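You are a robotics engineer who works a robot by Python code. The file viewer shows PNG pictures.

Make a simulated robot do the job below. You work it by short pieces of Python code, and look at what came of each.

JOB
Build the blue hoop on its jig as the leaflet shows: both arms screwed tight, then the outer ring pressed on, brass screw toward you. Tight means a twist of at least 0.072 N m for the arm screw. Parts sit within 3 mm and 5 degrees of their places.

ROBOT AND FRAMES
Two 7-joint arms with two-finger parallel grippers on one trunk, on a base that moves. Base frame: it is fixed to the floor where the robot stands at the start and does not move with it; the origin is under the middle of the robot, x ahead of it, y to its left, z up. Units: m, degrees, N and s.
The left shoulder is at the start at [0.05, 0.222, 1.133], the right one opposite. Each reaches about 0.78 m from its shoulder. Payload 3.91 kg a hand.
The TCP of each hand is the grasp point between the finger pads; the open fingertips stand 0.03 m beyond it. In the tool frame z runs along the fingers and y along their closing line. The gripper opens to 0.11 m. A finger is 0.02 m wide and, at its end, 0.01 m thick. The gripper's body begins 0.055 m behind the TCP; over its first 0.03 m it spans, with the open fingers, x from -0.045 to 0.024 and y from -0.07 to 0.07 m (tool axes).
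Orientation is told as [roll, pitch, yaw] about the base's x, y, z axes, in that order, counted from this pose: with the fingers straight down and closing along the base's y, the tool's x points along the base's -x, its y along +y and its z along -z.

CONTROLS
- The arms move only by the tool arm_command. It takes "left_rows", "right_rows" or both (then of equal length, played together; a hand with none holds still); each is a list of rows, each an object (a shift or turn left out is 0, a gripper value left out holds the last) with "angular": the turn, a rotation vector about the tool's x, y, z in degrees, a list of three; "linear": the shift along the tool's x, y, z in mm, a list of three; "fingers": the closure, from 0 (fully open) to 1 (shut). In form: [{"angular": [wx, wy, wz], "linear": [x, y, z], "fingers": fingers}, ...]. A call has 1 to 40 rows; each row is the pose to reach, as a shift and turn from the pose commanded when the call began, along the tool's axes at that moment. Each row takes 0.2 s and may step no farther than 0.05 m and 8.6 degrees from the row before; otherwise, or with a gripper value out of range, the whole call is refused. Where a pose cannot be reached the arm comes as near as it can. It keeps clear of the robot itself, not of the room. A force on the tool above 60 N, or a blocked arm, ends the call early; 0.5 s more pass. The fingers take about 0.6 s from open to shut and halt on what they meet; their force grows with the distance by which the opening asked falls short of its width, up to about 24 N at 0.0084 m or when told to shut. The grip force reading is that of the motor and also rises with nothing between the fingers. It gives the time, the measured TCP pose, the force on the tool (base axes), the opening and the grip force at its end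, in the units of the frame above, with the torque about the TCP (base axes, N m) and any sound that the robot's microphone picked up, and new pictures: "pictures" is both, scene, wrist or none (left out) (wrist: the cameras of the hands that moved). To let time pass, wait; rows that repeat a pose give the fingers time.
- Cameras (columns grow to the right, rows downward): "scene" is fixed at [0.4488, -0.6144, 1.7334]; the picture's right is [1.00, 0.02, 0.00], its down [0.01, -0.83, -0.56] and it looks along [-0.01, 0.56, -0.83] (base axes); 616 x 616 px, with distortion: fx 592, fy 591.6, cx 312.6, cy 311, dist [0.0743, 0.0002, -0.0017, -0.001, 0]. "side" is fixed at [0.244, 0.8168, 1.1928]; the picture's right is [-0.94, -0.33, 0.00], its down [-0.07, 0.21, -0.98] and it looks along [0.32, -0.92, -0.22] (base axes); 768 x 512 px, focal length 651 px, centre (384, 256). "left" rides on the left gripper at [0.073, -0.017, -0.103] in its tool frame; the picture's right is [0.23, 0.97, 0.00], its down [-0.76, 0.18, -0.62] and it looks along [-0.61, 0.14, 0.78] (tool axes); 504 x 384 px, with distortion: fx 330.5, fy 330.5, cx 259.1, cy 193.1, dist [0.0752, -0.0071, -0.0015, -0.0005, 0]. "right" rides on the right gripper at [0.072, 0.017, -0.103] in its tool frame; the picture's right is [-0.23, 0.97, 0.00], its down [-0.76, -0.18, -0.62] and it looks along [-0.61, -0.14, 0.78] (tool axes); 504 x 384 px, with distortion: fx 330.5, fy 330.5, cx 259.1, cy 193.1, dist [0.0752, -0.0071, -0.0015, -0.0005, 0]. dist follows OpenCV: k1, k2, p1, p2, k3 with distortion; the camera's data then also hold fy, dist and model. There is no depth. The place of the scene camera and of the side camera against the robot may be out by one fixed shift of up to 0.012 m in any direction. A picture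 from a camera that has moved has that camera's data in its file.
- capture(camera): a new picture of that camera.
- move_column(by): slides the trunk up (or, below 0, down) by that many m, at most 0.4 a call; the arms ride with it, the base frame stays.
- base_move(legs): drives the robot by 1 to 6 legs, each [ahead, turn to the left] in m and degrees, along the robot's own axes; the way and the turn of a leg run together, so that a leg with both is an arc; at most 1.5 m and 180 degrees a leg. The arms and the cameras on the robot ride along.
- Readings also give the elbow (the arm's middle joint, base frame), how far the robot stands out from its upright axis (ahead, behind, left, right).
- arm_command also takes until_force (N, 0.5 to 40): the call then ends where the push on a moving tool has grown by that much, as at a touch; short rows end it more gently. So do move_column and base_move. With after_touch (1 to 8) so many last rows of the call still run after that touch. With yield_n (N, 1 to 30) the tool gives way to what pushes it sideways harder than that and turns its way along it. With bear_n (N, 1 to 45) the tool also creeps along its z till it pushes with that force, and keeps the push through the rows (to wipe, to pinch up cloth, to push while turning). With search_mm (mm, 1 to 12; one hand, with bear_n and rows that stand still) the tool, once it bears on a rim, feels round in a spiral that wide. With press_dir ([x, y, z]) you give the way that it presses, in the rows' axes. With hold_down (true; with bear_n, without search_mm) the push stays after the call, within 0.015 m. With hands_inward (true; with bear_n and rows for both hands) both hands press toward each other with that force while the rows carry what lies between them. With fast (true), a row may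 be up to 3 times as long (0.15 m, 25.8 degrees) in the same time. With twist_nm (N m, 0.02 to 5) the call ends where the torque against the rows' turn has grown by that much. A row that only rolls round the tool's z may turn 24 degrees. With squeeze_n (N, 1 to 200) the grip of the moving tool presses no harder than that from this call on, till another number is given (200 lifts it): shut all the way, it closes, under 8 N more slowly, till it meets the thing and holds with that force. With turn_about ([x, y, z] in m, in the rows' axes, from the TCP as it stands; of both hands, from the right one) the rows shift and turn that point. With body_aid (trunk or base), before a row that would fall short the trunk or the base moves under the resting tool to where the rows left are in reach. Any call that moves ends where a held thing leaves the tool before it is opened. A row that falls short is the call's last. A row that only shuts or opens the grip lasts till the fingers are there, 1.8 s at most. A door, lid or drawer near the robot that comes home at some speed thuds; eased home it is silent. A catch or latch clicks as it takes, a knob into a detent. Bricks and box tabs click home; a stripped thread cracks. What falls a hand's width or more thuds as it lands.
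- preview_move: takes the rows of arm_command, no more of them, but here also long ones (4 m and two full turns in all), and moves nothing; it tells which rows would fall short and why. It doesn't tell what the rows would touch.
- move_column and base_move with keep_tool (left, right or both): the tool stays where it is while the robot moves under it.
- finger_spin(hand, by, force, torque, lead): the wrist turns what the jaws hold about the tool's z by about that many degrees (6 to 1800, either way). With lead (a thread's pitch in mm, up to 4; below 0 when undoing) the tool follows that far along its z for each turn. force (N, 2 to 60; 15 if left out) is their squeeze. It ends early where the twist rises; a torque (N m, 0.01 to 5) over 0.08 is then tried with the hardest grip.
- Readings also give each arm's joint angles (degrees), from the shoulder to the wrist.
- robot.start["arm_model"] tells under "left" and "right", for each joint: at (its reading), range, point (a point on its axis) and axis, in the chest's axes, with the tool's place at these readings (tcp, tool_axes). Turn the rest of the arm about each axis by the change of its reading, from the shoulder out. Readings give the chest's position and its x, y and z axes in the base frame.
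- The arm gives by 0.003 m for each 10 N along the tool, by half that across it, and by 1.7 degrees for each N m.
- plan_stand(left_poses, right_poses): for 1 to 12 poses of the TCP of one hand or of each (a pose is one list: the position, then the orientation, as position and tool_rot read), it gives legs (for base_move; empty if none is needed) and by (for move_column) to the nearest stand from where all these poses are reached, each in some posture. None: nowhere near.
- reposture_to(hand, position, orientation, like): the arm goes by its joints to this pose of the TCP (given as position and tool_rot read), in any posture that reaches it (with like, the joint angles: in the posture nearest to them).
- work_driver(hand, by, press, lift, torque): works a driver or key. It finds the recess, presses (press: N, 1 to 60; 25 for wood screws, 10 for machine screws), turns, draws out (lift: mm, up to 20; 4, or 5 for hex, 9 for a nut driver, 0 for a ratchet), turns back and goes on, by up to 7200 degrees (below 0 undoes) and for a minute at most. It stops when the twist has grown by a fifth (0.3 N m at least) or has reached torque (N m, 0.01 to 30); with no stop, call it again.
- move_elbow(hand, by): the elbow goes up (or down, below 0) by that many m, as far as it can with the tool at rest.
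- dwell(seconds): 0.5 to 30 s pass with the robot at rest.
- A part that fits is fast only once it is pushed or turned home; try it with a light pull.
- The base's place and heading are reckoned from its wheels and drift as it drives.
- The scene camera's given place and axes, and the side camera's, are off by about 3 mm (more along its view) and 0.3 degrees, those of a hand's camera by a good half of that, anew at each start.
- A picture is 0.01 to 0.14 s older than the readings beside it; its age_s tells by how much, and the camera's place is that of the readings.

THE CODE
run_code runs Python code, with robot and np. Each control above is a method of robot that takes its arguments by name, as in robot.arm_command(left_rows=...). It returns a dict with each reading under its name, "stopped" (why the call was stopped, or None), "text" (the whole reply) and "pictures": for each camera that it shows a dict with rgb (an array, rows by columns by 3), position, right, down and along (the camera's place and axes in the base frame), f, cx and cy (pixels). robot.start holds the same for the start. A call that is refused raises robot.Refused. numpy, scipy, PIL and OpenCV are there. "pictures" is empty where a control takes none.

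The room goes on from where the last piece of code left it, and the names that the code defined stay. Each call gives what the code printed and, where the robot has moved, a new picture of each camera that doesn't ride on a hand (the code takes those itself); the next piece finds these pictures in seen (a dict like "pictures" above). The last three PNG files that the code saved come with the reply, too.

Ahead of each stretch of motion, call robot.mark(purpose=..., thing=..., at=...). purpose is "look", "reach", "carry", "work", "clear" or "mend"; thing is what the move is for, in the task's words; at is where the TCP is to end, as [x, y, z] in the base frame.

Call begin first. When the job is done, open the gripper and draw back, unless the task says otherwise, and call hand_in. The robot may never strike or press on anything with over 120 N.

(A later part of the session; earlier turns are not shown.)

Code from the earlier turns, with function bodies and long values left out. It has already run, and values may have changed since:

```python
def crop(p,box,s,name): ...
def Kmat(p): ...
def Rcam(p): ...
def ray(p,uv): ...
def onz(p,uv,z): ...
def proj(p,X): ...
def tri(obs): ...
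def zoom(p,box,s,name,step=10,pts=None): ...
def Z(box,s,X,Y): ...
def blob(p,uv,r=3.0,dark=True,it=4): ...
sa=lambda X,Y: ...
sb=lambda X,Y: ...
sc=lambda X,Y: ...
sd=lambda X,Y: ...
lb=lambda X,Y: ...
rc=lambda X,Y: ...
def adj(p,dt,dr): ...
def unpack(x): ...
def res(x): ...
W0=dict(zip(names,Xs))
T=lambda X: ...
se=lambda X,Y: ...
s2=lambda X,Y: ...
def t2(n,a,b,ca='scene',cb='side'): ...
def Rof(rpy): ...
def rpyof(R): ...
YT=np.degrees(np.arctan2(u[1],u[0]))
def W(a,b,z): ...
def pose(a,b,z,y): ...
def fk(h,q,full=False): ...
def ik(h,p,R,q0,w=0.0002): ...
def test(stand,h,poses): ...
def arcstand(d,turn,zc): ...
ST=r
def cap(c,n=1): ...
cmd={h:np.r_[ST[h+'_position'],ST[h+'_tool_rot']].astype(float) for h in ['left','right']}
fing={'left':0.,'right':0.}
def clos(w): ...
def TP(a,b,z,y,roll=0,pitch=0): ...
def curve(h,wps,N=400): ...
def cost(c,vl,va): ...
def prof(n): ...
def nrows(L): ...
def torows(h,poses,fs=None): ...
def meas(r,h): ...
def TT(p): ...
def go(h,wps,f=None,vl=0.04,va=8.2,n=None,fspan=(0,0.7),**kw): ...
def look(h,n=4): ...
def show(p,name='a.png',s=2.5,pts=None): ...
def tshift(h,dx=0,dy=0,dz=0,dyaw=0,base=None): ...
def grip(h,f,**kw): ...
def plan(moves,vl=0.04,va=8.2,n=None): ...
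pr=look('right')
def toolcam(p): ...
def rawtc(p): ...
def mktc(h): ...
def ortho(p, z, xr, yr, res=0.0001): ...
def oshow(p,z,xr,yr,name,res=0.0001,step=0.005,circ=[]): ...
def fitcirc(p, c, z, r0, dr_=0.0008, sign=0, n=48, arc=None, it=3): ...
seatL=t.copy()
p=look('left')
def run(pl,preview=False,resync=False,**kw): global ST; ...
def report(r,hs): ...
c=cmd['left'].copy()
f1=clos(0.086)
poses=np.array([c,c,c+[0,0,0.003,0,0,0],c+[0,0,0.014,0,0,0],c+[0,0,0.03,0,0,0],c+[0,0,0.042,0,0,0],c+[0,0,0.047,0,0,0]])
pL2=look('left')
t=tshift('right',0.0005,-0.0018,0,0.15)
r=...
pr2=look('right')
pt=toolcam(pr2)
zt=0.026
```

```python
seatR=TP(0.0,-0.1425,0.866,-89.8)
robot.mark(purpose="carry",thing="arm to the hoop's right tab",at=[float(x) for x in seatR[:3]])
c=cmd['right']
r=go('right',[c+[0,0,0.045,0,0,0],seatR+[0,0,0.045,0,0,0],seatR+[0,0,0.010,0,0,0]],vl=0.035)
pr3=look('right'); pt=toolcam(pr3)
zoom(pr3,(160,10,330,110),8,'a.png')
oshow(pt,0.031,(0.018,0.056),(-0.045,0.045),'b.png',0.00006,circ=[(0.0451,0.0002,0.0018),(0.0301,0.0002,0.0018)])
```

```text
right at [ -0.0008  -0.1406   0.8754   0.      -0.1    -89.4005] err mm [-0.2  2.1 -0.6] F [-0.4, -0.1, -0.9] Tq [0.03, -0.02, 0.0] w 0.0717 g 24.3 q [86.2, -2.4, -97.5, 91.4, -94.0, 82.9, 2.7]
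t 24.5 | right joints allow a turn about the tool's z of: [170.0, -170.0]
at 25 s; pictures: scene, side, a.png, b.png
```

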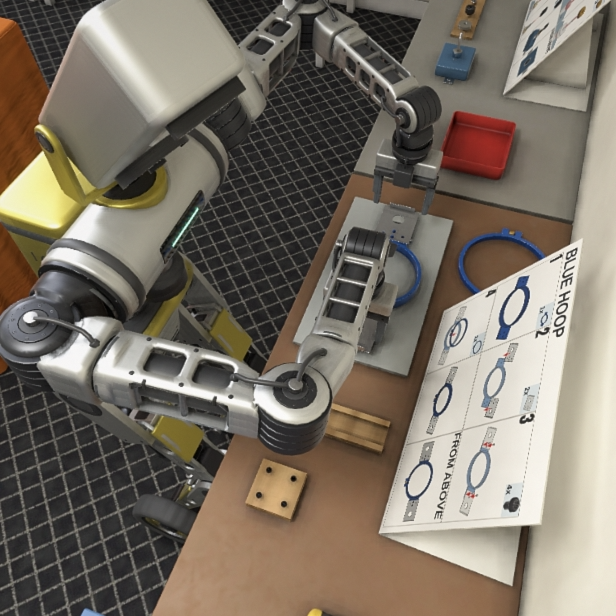

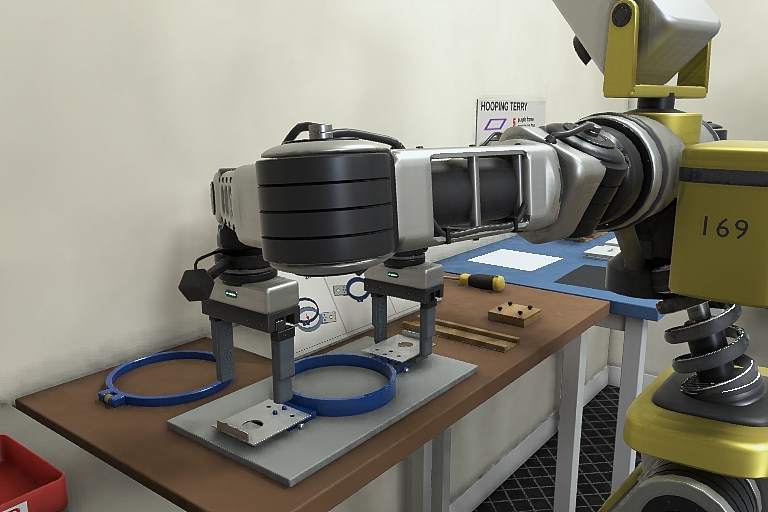

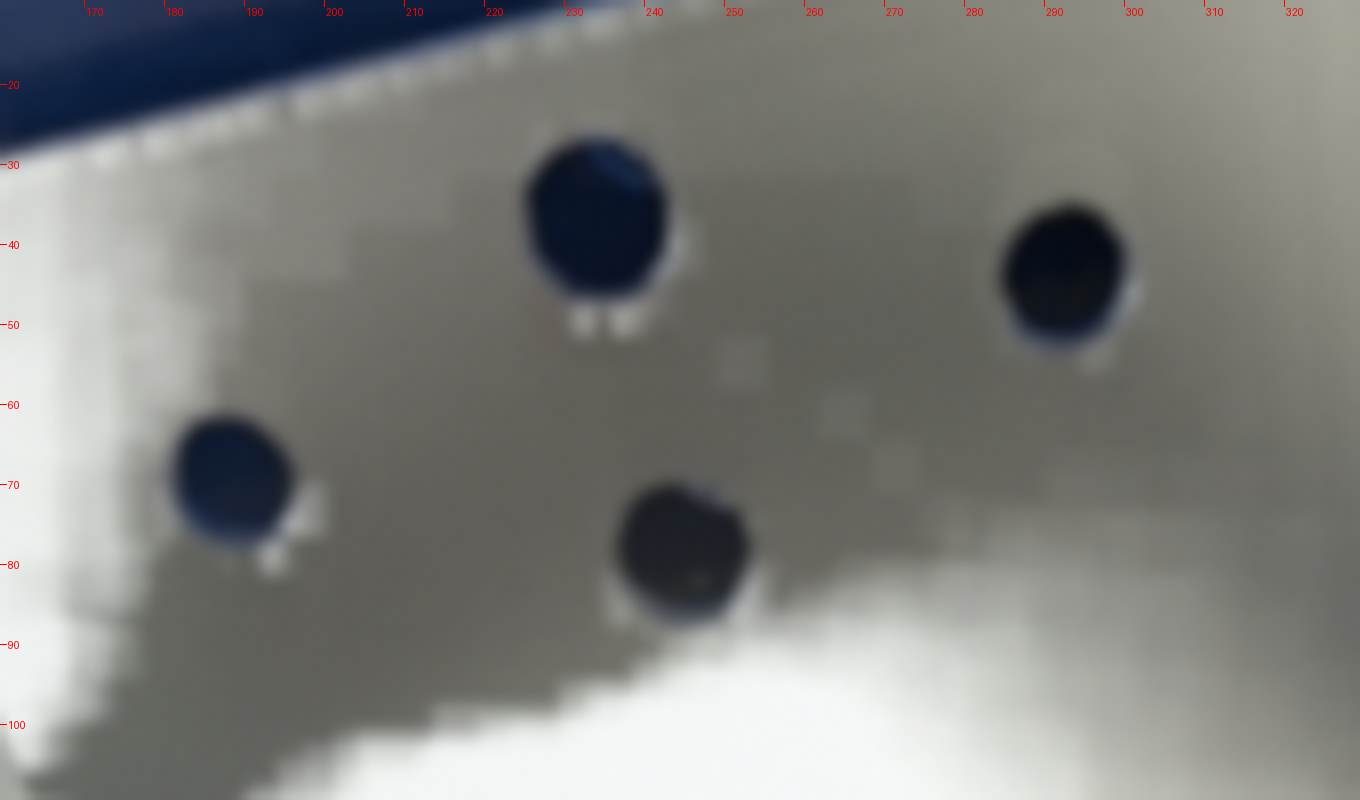

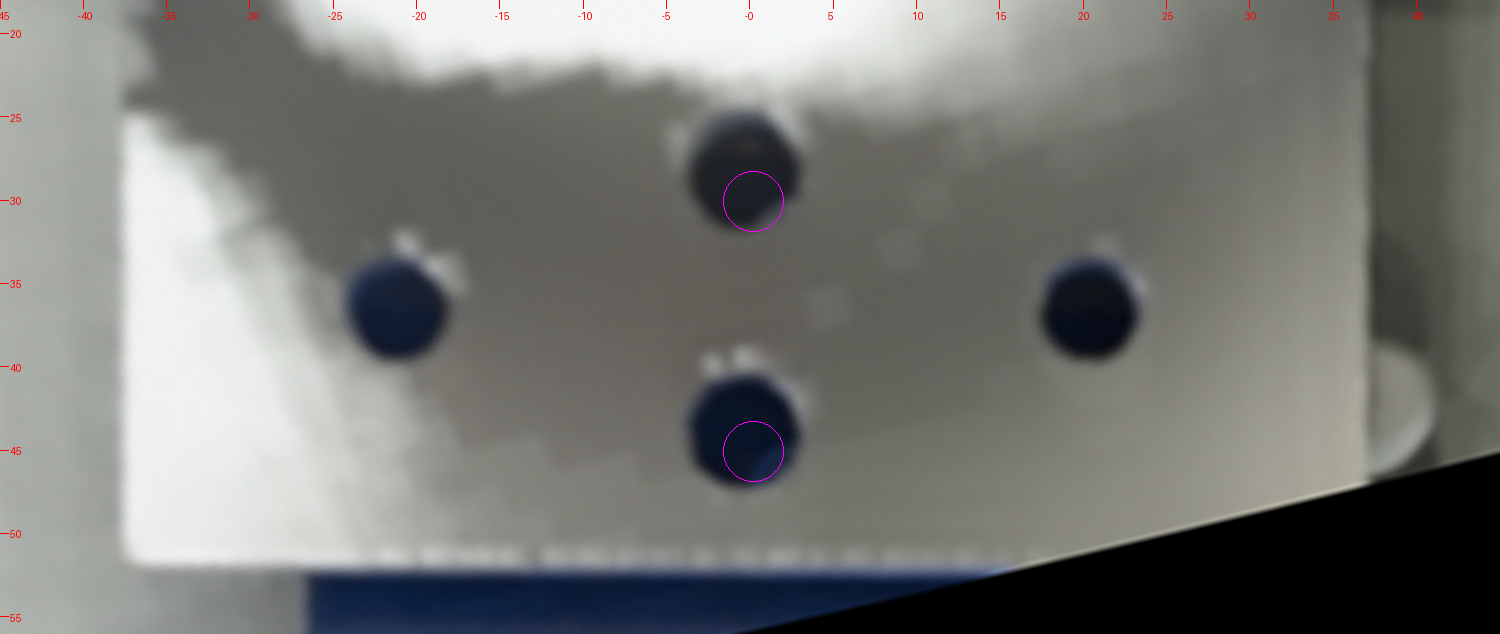

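```python
pr3b=look('right',16); pt=toolcam(pr3b)
def gam(p,g=0.45): q=dict(p); q['rgb']=(255*(p['rgb']/255.)**g).astype(np.uint8); return q
oshow(gam(pt),0.038,(-0.02,0.065),(-0.05,0.05),'b.png',0.00007)
q=dict(pt); q['rgb']=np.clip(pt['rgb'].astype(float)*4,0,255).astype(np.uint8)
oshow(q,0.0325,(0.022,0.052),(-0.026,0.026),'a.png',0.00004,0.002,circ=[(0.0451,0.0002,0.0018),(0.0301,0.0002,0.0018)])
```

```text
at 25 s; pictures: b.png, a.png
```

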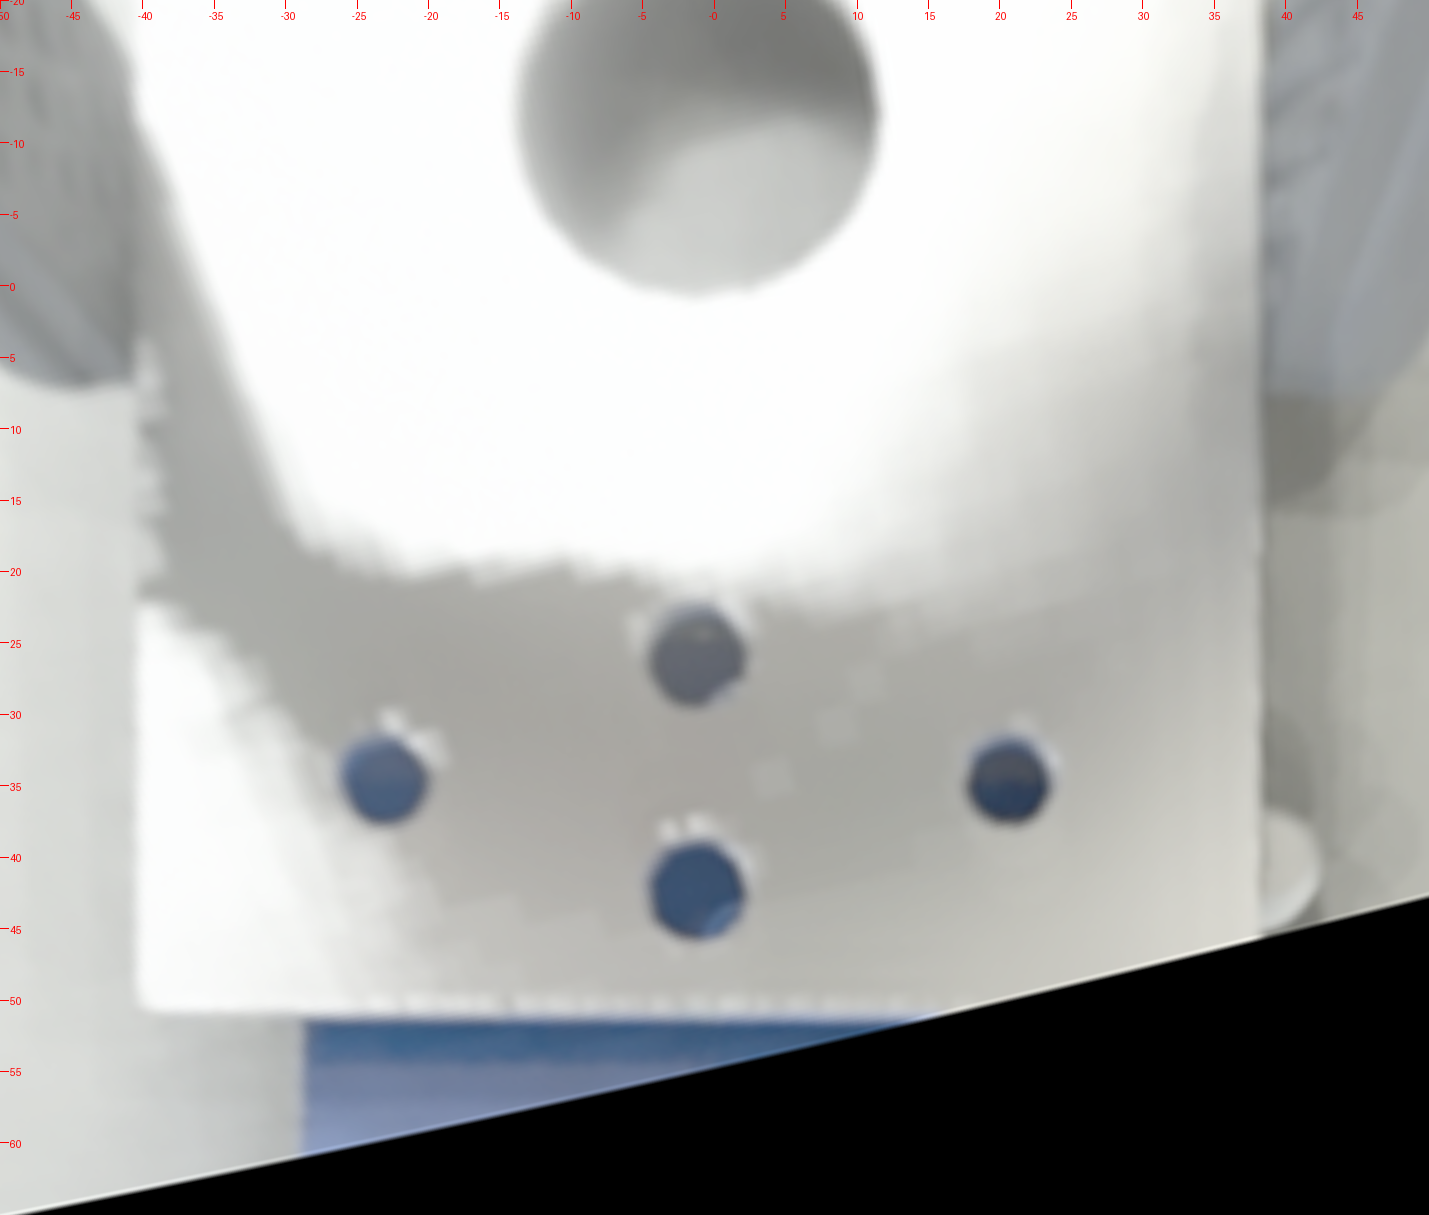

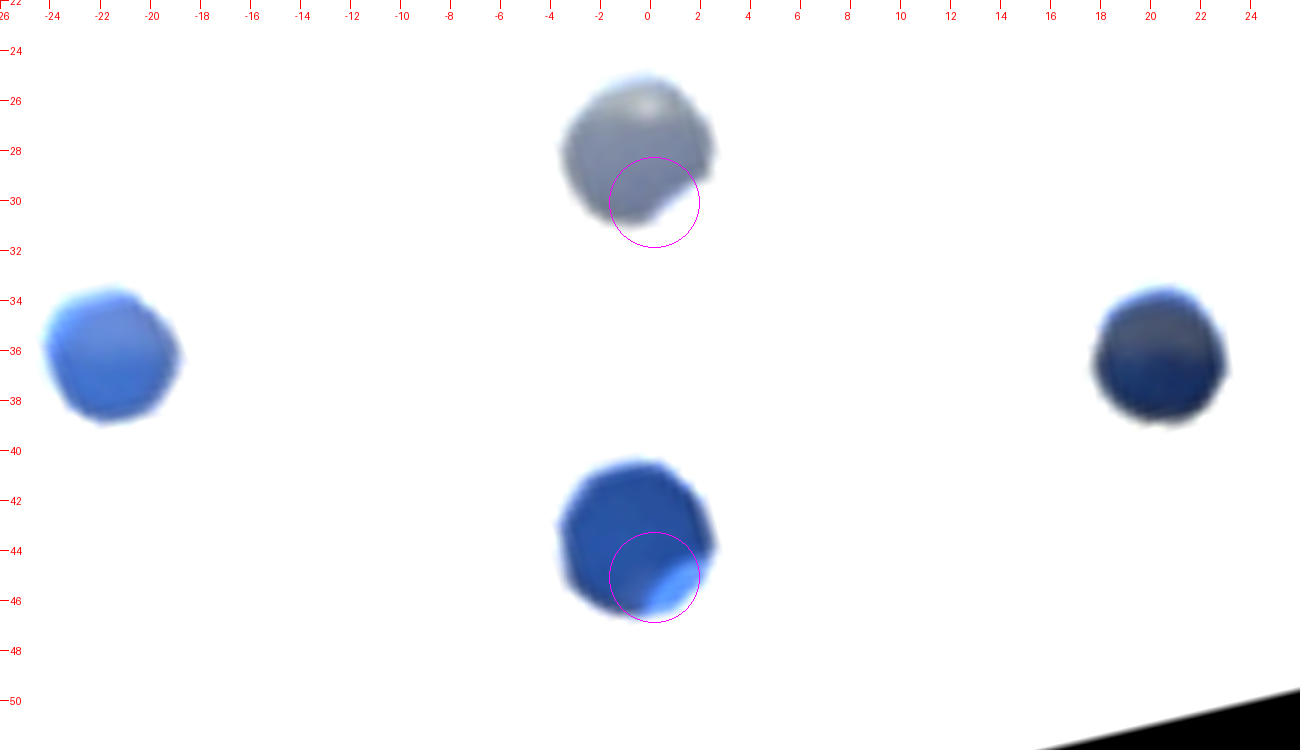

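```python
t=tshift('right',0.0021,0.0028,0,0); seatR=t.copy(); seatR[2]=0.866
r=go('right',[t+[0,0,-0.001,0,0,0],t+[0,0,-0.003,0,0,0],seatR+[0,0,-0.003,0,0,0]],vl=0.003,until_force=3)
pr4=look('right'); zoom(gam(pr4,0.7),(160,10,330,110),8,'a.png')
```

```text
right at [  0.0031  -0.1398   0.8655   0.      -0.2    -89.4005] err mm [ 0.5  0.4 -0. ] F [0.3, 0.5, 1.0] Tq [-0.02, 0.01, -0.02] w 0.0717 g 24.3 q [85.2, -3.0, -98.4, 89.9, -94.8, 82.0, 2.0]
t 26.4 | right joints allow a turn about the tool's z of: [170.0, -170.0] / stopped in row 7 (right hand): the force on the tool changed by as much as was asked; the commanded pose now lies on the row's line, as far along as the tool got
at 26 s; pictures: scene, side, a.png
```

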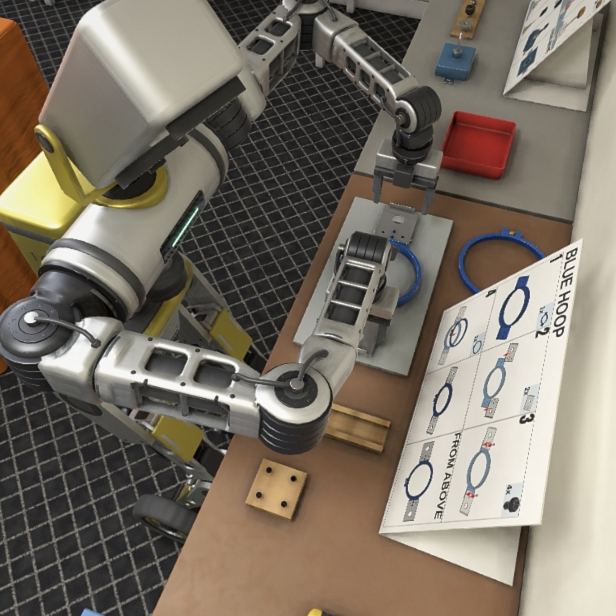

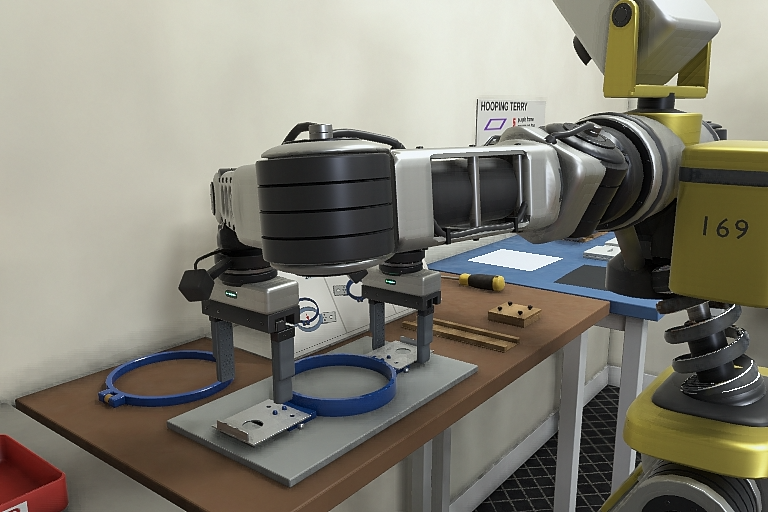

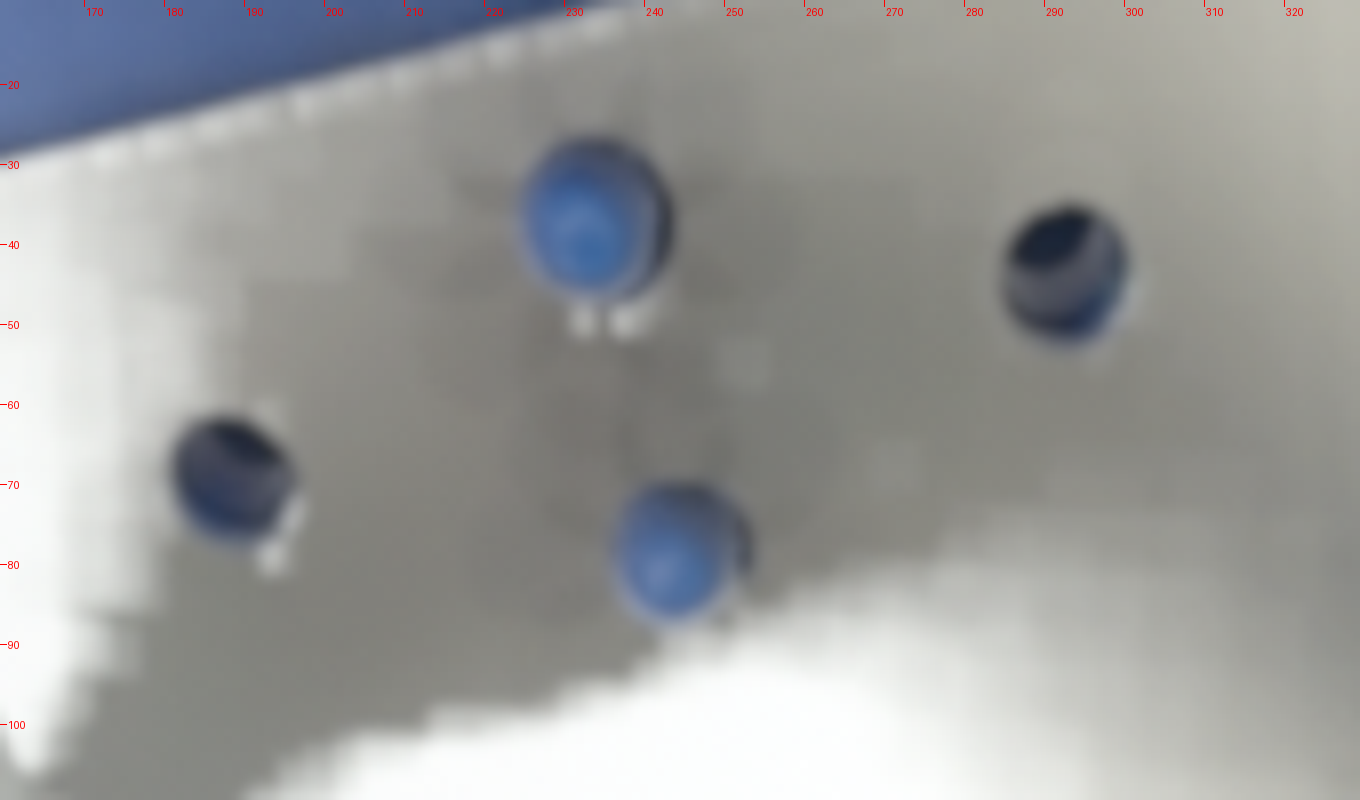

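```python
robot.mark(purpose="clear",thing="arm on the right tab",at=[float(x) for x in cmd['right'][:3]+[0,0,0.03]])
seatR=cmd['right'].copy(); seatRm=meas(ST,'right')
c=cmd['right'].copy(); f1=clos(0.086)
poses=np.array([c,c,c+[0,0,0.004,0,0,0],c+[0,0,0.014,0,0,0],c+[0,0,0.024,0,0,0]])
r=run({'right':(poses,[f1]*5)})
pR5=look('right')
s4=W0['S4']+[0.001,0.0015,0]
robot.mark(purpose="reach",thing="first arm screw in the block",at=[float(s4[0]),float(s4[1]),0.869])
hov=np.r_[s4[:2],0.886,0,0,YT-45]; c=cmd['right']
r=go('right',[c+[0,-0.02,0.03,0,0,-0],hov+[0,0.02,0.035,0,0,-5],hov],f=clos(0.024),fspan=(0.1,0.7))
pS=look('right',8); show(pR5,'b.png',s=3); show(pS,'a.png',s=3)
```

```text
right at [  0.0023  -0.1397   0.888   -0.1     -0.1    -89.4005] err mm [-0.3  0.8 -1.5] F [0.3, 0.3, -0.2] Tq [0.03, 0.05, 0.0] w 0.0857 g 0.2 q [87.4, -2.7, -96.2, 90.9, -92.6, 84.1, 2.3]
t 28.1 | right joints allow a turn about the tool's z of: [170.0, -170.0]
right at [ -0.0095  -0.4605   0.887    0.2     -0.2    -44.8005] err mm [1.1 1.  1. ] F [0.4, 0.3, 0.5] Tq [-0.01, -0.01, -0.02] w 0.0235 g 0.0 q [88.2, 62.0, -99.3, 127.7, -97.6, 81.9, -69.9]
t 30.6 | right joints allow a turn about the tool's z of: [240.0, -100.0]
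at 31 s; pictures: scene, side, b.png, a.png
```

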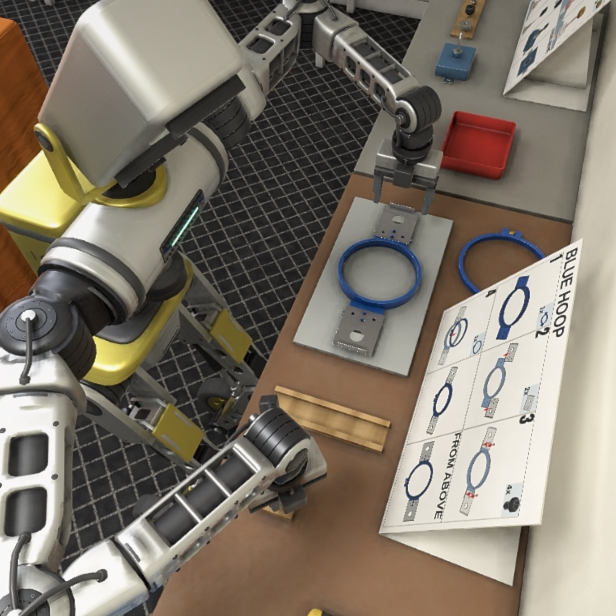

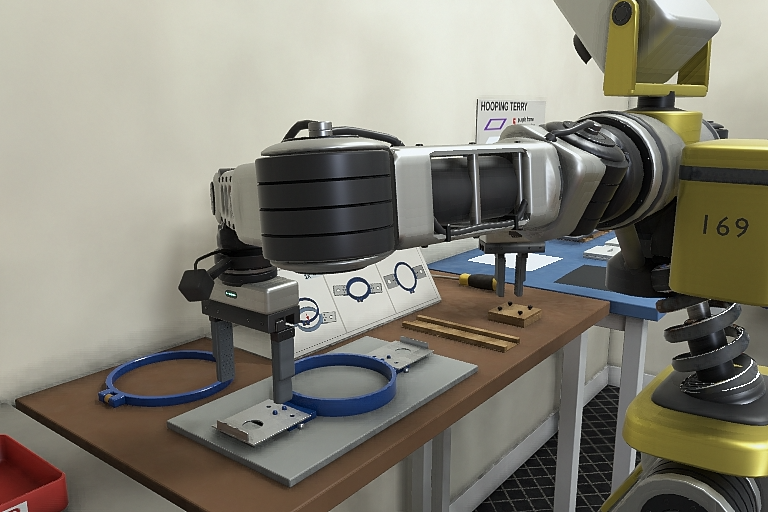

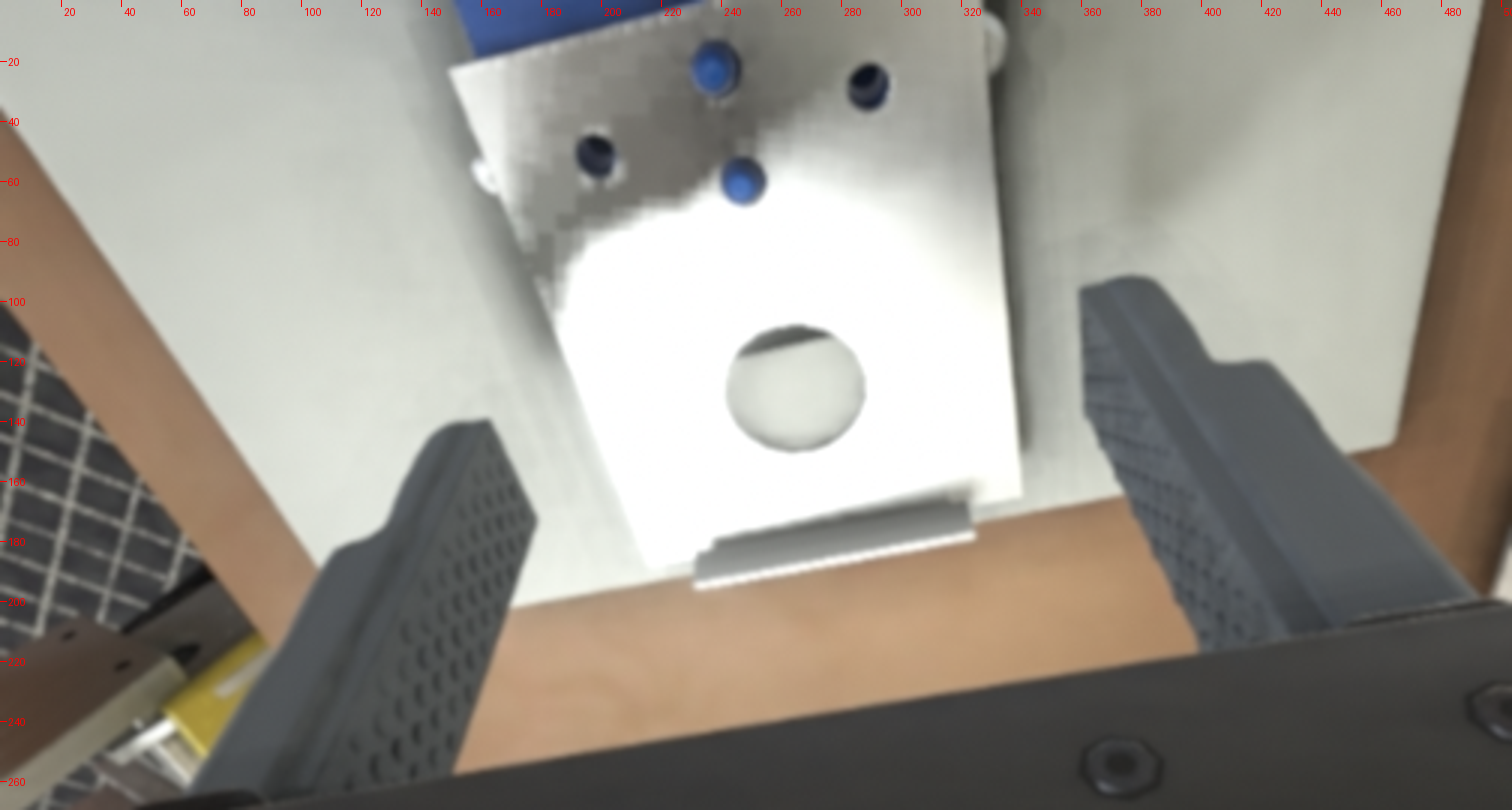

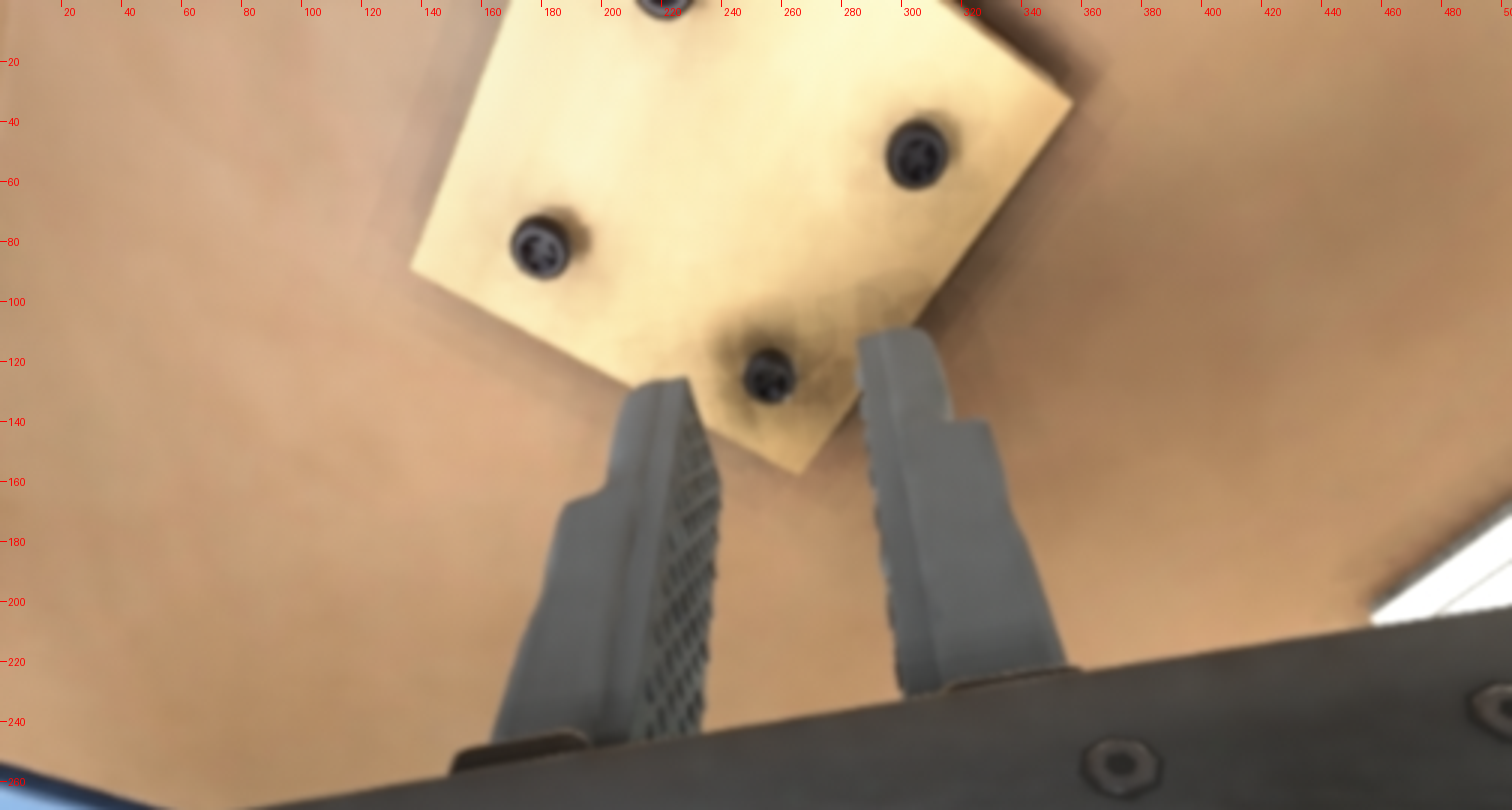

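```python
pt=toolcam(pS)
for z in [0.044,0.0454,0.047]:
    F=np.array([fitcirc(pt,onz(pt,uv,z),z,0.0042,0.0012,sign=1) for uv in [(256,125),(180,82),(305,51)]])*1000
    print(z,F.round(2).tolist(),np.linalg.norm(F[0,:2]-F[1,:2]),np.linalg.norm(F[0,:2]-F[2,:2]),np.linalg.norm(F[1,:2]-F[2,:2])/2**.5)
for z in [0.049,0.051]:
    Cc=np.array([onz(pt,uv,z) for uv in [(136.3,88.7),(266,158),(357.7,33.7)]]); print(z,Cc*1000,np.linalg.norm(Cc[0]-Cc[1]),np.linalg.norm(Cc[2]-Cc[1]))
for uv in [(228.7,125),(239.7,160),(285.5,112.5)]: print('tip',onz(pt,uv,0.03))
oshow(gam(pt,0.7),0.0454,(-0.012,0.042),(-0.04,0.04),'a.png',0.00006)
sd8=cap('side',8); zoom(sd8,(480,270,550,330),16,'b.png',5)
pt=toolcam(pR5)
for z in [0.049,0.05]:
    F=np.array([fitcirc(pt,onz(pt,uv,z),z,0.003,0.001,sign=1) for uv in [(198,51.5),(289,28.5)]])*1000; print(z,F,np.linalg.norm(F[0,:2]-F[1,:2]))
```

```text
0.044 [[1.07, -2.44, 4.57, 0.27], [28.63, -30.6, 4.61, 0.18], [28.96, 25.44, 4.47, 0.12]] 39.40772370545343 39.43750497157732 39.62414815552631
0.0454 [[0.39, -2.61, 4.62, 0.26], [28.2, -31.04, 4.65, 0.18], [28.54, 25.52, 4.52, 0.12]] 39.77370568713943 39.79886017833802 39.99877108560106
0.047 [[-0.39, -2.81, 4.67, 0.24], [27.72, -31.54, 4.7, 0.19], [28.05, 25.62, 4.56, 0.12]] 40.19718235330732 40.22095658344082 40.42375981036737
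0.049 [[ 28.6314 -52.8299  49.    ]
 [-21.533   -2.2652  49.    ]
 [ 29.1609  47.9809  49.    ]] 0.07122683601893487 0.07137610062095827
0.051 [[ 28.042  -53.7342  51.    ]
 [-22.7822  -2.5044  51.    ]
 [ 28.5785  48.4026  51.    ]] 0.0721636800591158 0.07231490793313936
tip [ 0.0107 -0.0124  0.03  ]
tip [-0.0079 -0.0124  0.03  ]
tip [0.0108 0.013  0.03  ]
0.049 [[ 37.797  -19.4543   2.8012   0.0577]
 [ 37.763   20.4457   2.8327   0.0497]] 39.90001038208551
0.05 [[ 37.5677 -19.6844   2.8188   0.0585]
 [ 37.5293  20.4757   2.8515   0.0497]] 40.16020879297481
at 31 s; pictures: a.png, b.png
```

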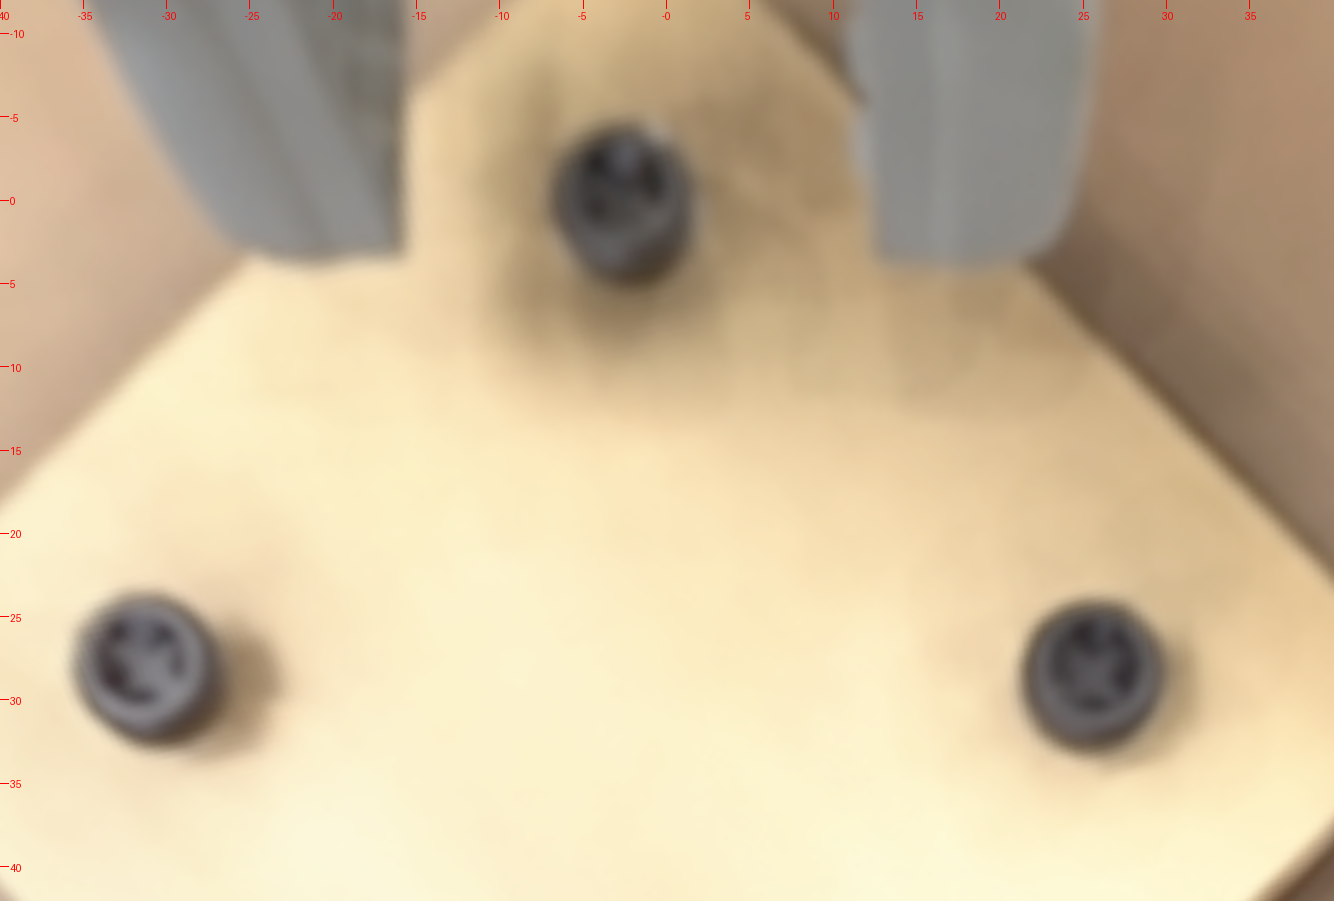

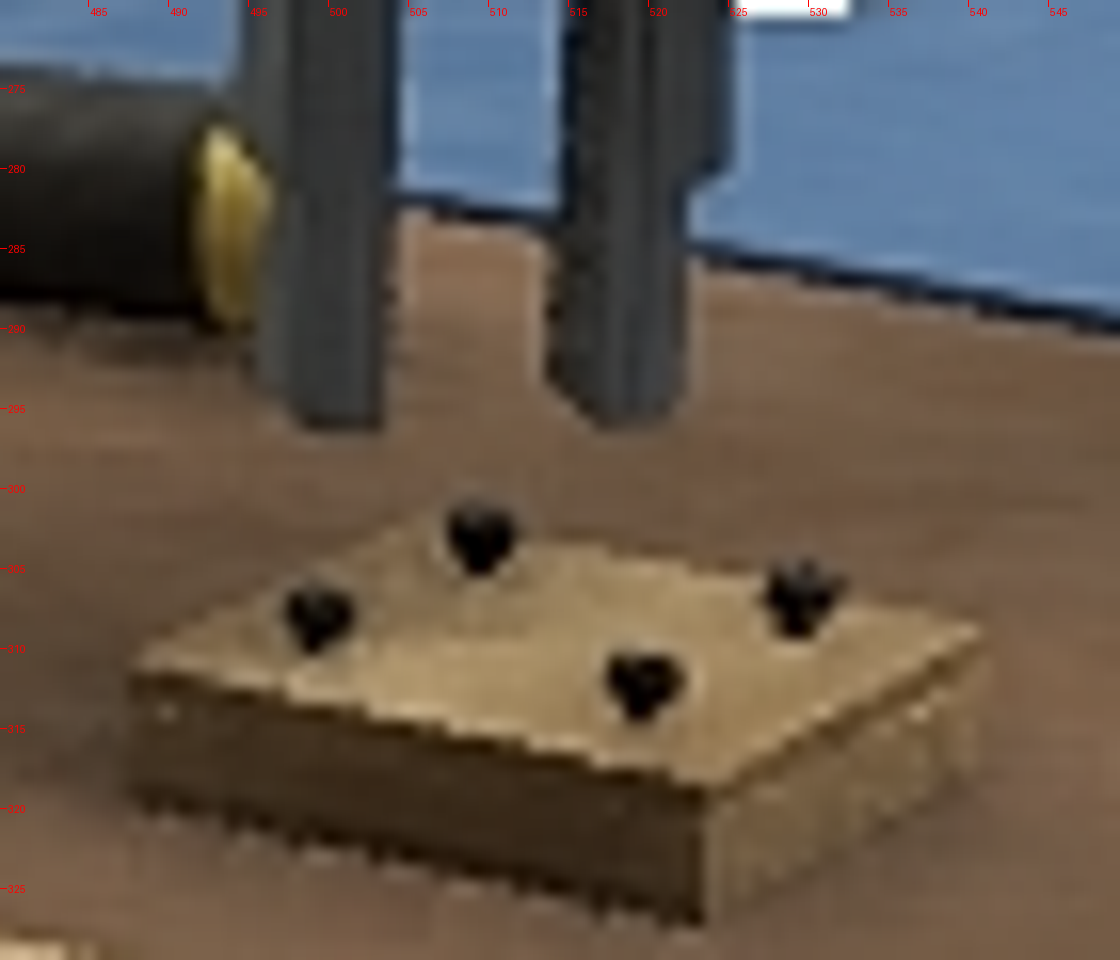

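```python
t=tshift('right',-0.00135,-0.00285,0.0173)
r=go('right',[t+[0,0,0.008,0,0,0],t],vl=0.008,f=clos(0.015),until_force=4)
p=look('right',8); pt=toolcam(p)
F=np.array([fitcirc(pt,c_,0.0284,0.0044,0.0012,sign=1) for c_ in [(0.0014,0.0002),(0.0296,-0.028),(0.0298,0.0284)]])*1000; print(F,np.linalg.norm(F[1,:2]-F[2,:2])/2**.5)
oshow(gam(pt,0.7),0.0284,(-0.016,0.038),(-0.038,0.038),'a.png',0.00006,circ=[(0.0014,0.00025,0.004)])
```

```text
right at [ -0.0104  -0.4641   0.8691   0.      -0.1    -44.7005] err mm [1.  0.3 0.4] F [0.0, -0.5, 0.8] Tq [-0.01, 0.0, 0.0] w 0.0142 g 0.0 q [86.0, 62.1, -100.5, 127.0, -100.2, 80.0, -70.4]
t 31.9 | right joints allow a turn about the tool's z of: [240.0, -100.0]
[[  2.0628  -0.0211   4.3192   0.2959]
 [ 29.8658 -28.6355   4.6666   0.1846]
 [ 30.1888  28.1747   4.5826   0.1771]] 40.17153878408956
at 32 s; pictures: scene, side, a.png
```

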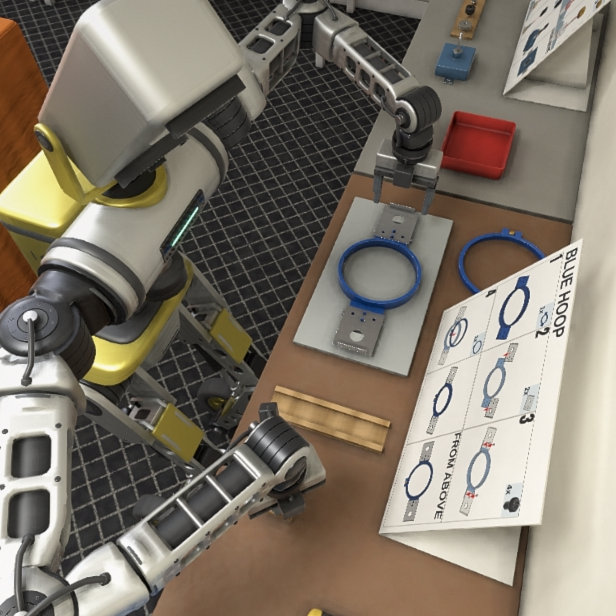

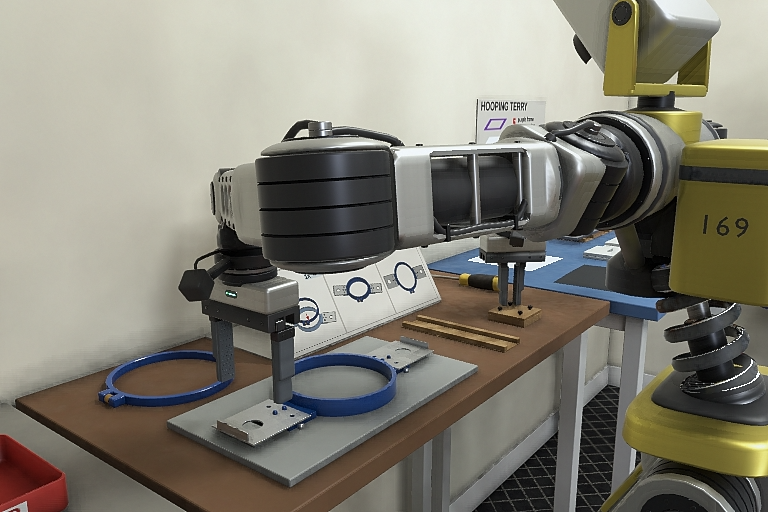

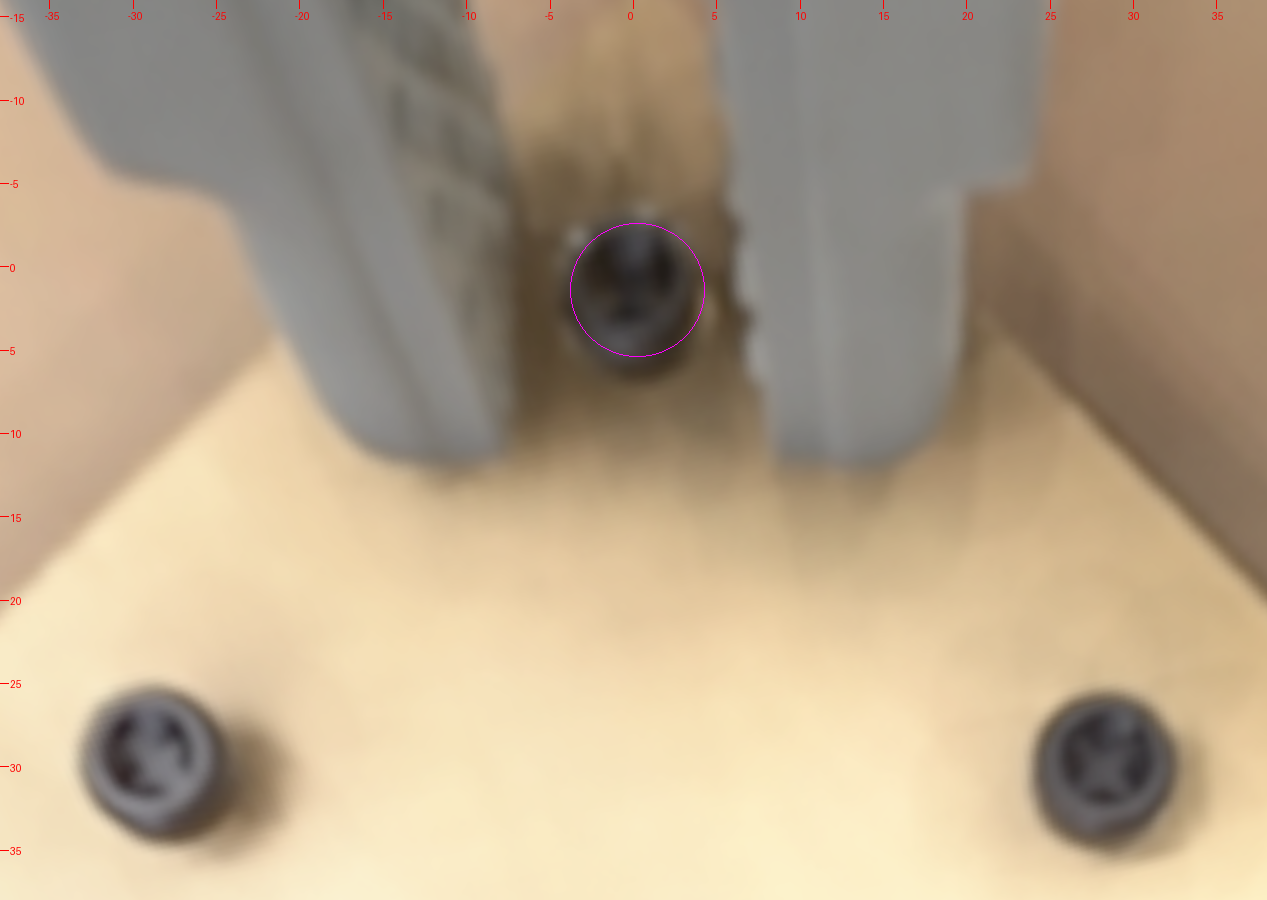

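```python
pickR=cmd['right'].copy()
r=grip('right',1.0)
pG=look('right',8)
hRf=tshift('right',0.0364,0.0202,0,base=seatR); hRn=tshift('right',0.0364,-0.0198,0,base=seatR); print(TT(hRf),TT(hRn))
hov=np.r_[hRf[:2],0.886,0,0,YT+40]; c=cmd['right']
mv={'right':dict(wps=[c+[0,0,0.02,0,0,0],c+[0,0,0.05,0,0,3],hov+[0,0,0.04,0,0,-10],hov])}
pl=plan(mv); print(np.array([TT(q) for q in pl['right'][0]])[:4]); r=run(pl,preview=True)
oshow(gam(toolcam(pG),0.6),0.0284,(-0.016,0.02),(-0.025,0.025),'a.png',0.00004,circ=[(0.0014,0.00025,0.004)])
```

```text
right at [ -0.0105  -0.4641   0.8691   0.      -0.1    -44.7005] err mm [0.9 0.3 0.4] F [0.5, 0.3, -0.4] Tq [-0.01, 0.0, -0.01] w 0.008 g 23.8 q [86.0, 62.2, -100.5, 127.0, -100.3, 80.0, -70.4]
t 32.5 | right joints allow a turn about the tool's z of: [240.0, -100.0]
[  0.0229  -0.1039   0.8655   0.       0.     -89.8   ] [ -0.0171  -0.1041   0.8655   0.       0.     -89.8   ]
[[ -0.0113  -0.4648   0.8832   0.       0.     -44.7826]
 [ -0.0104  -0.4557   0.9098   0.       0.     -41.102 ]
 [ -0.0068  -0.4175   0.9161   0.       0.     -32.9269]
 [ -0.0031  -0.3779   0.9191   0.       0.     -24.812 ]]
13 rows; every row is in reach
at 33 s; pictures: scene, side, a.png
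```

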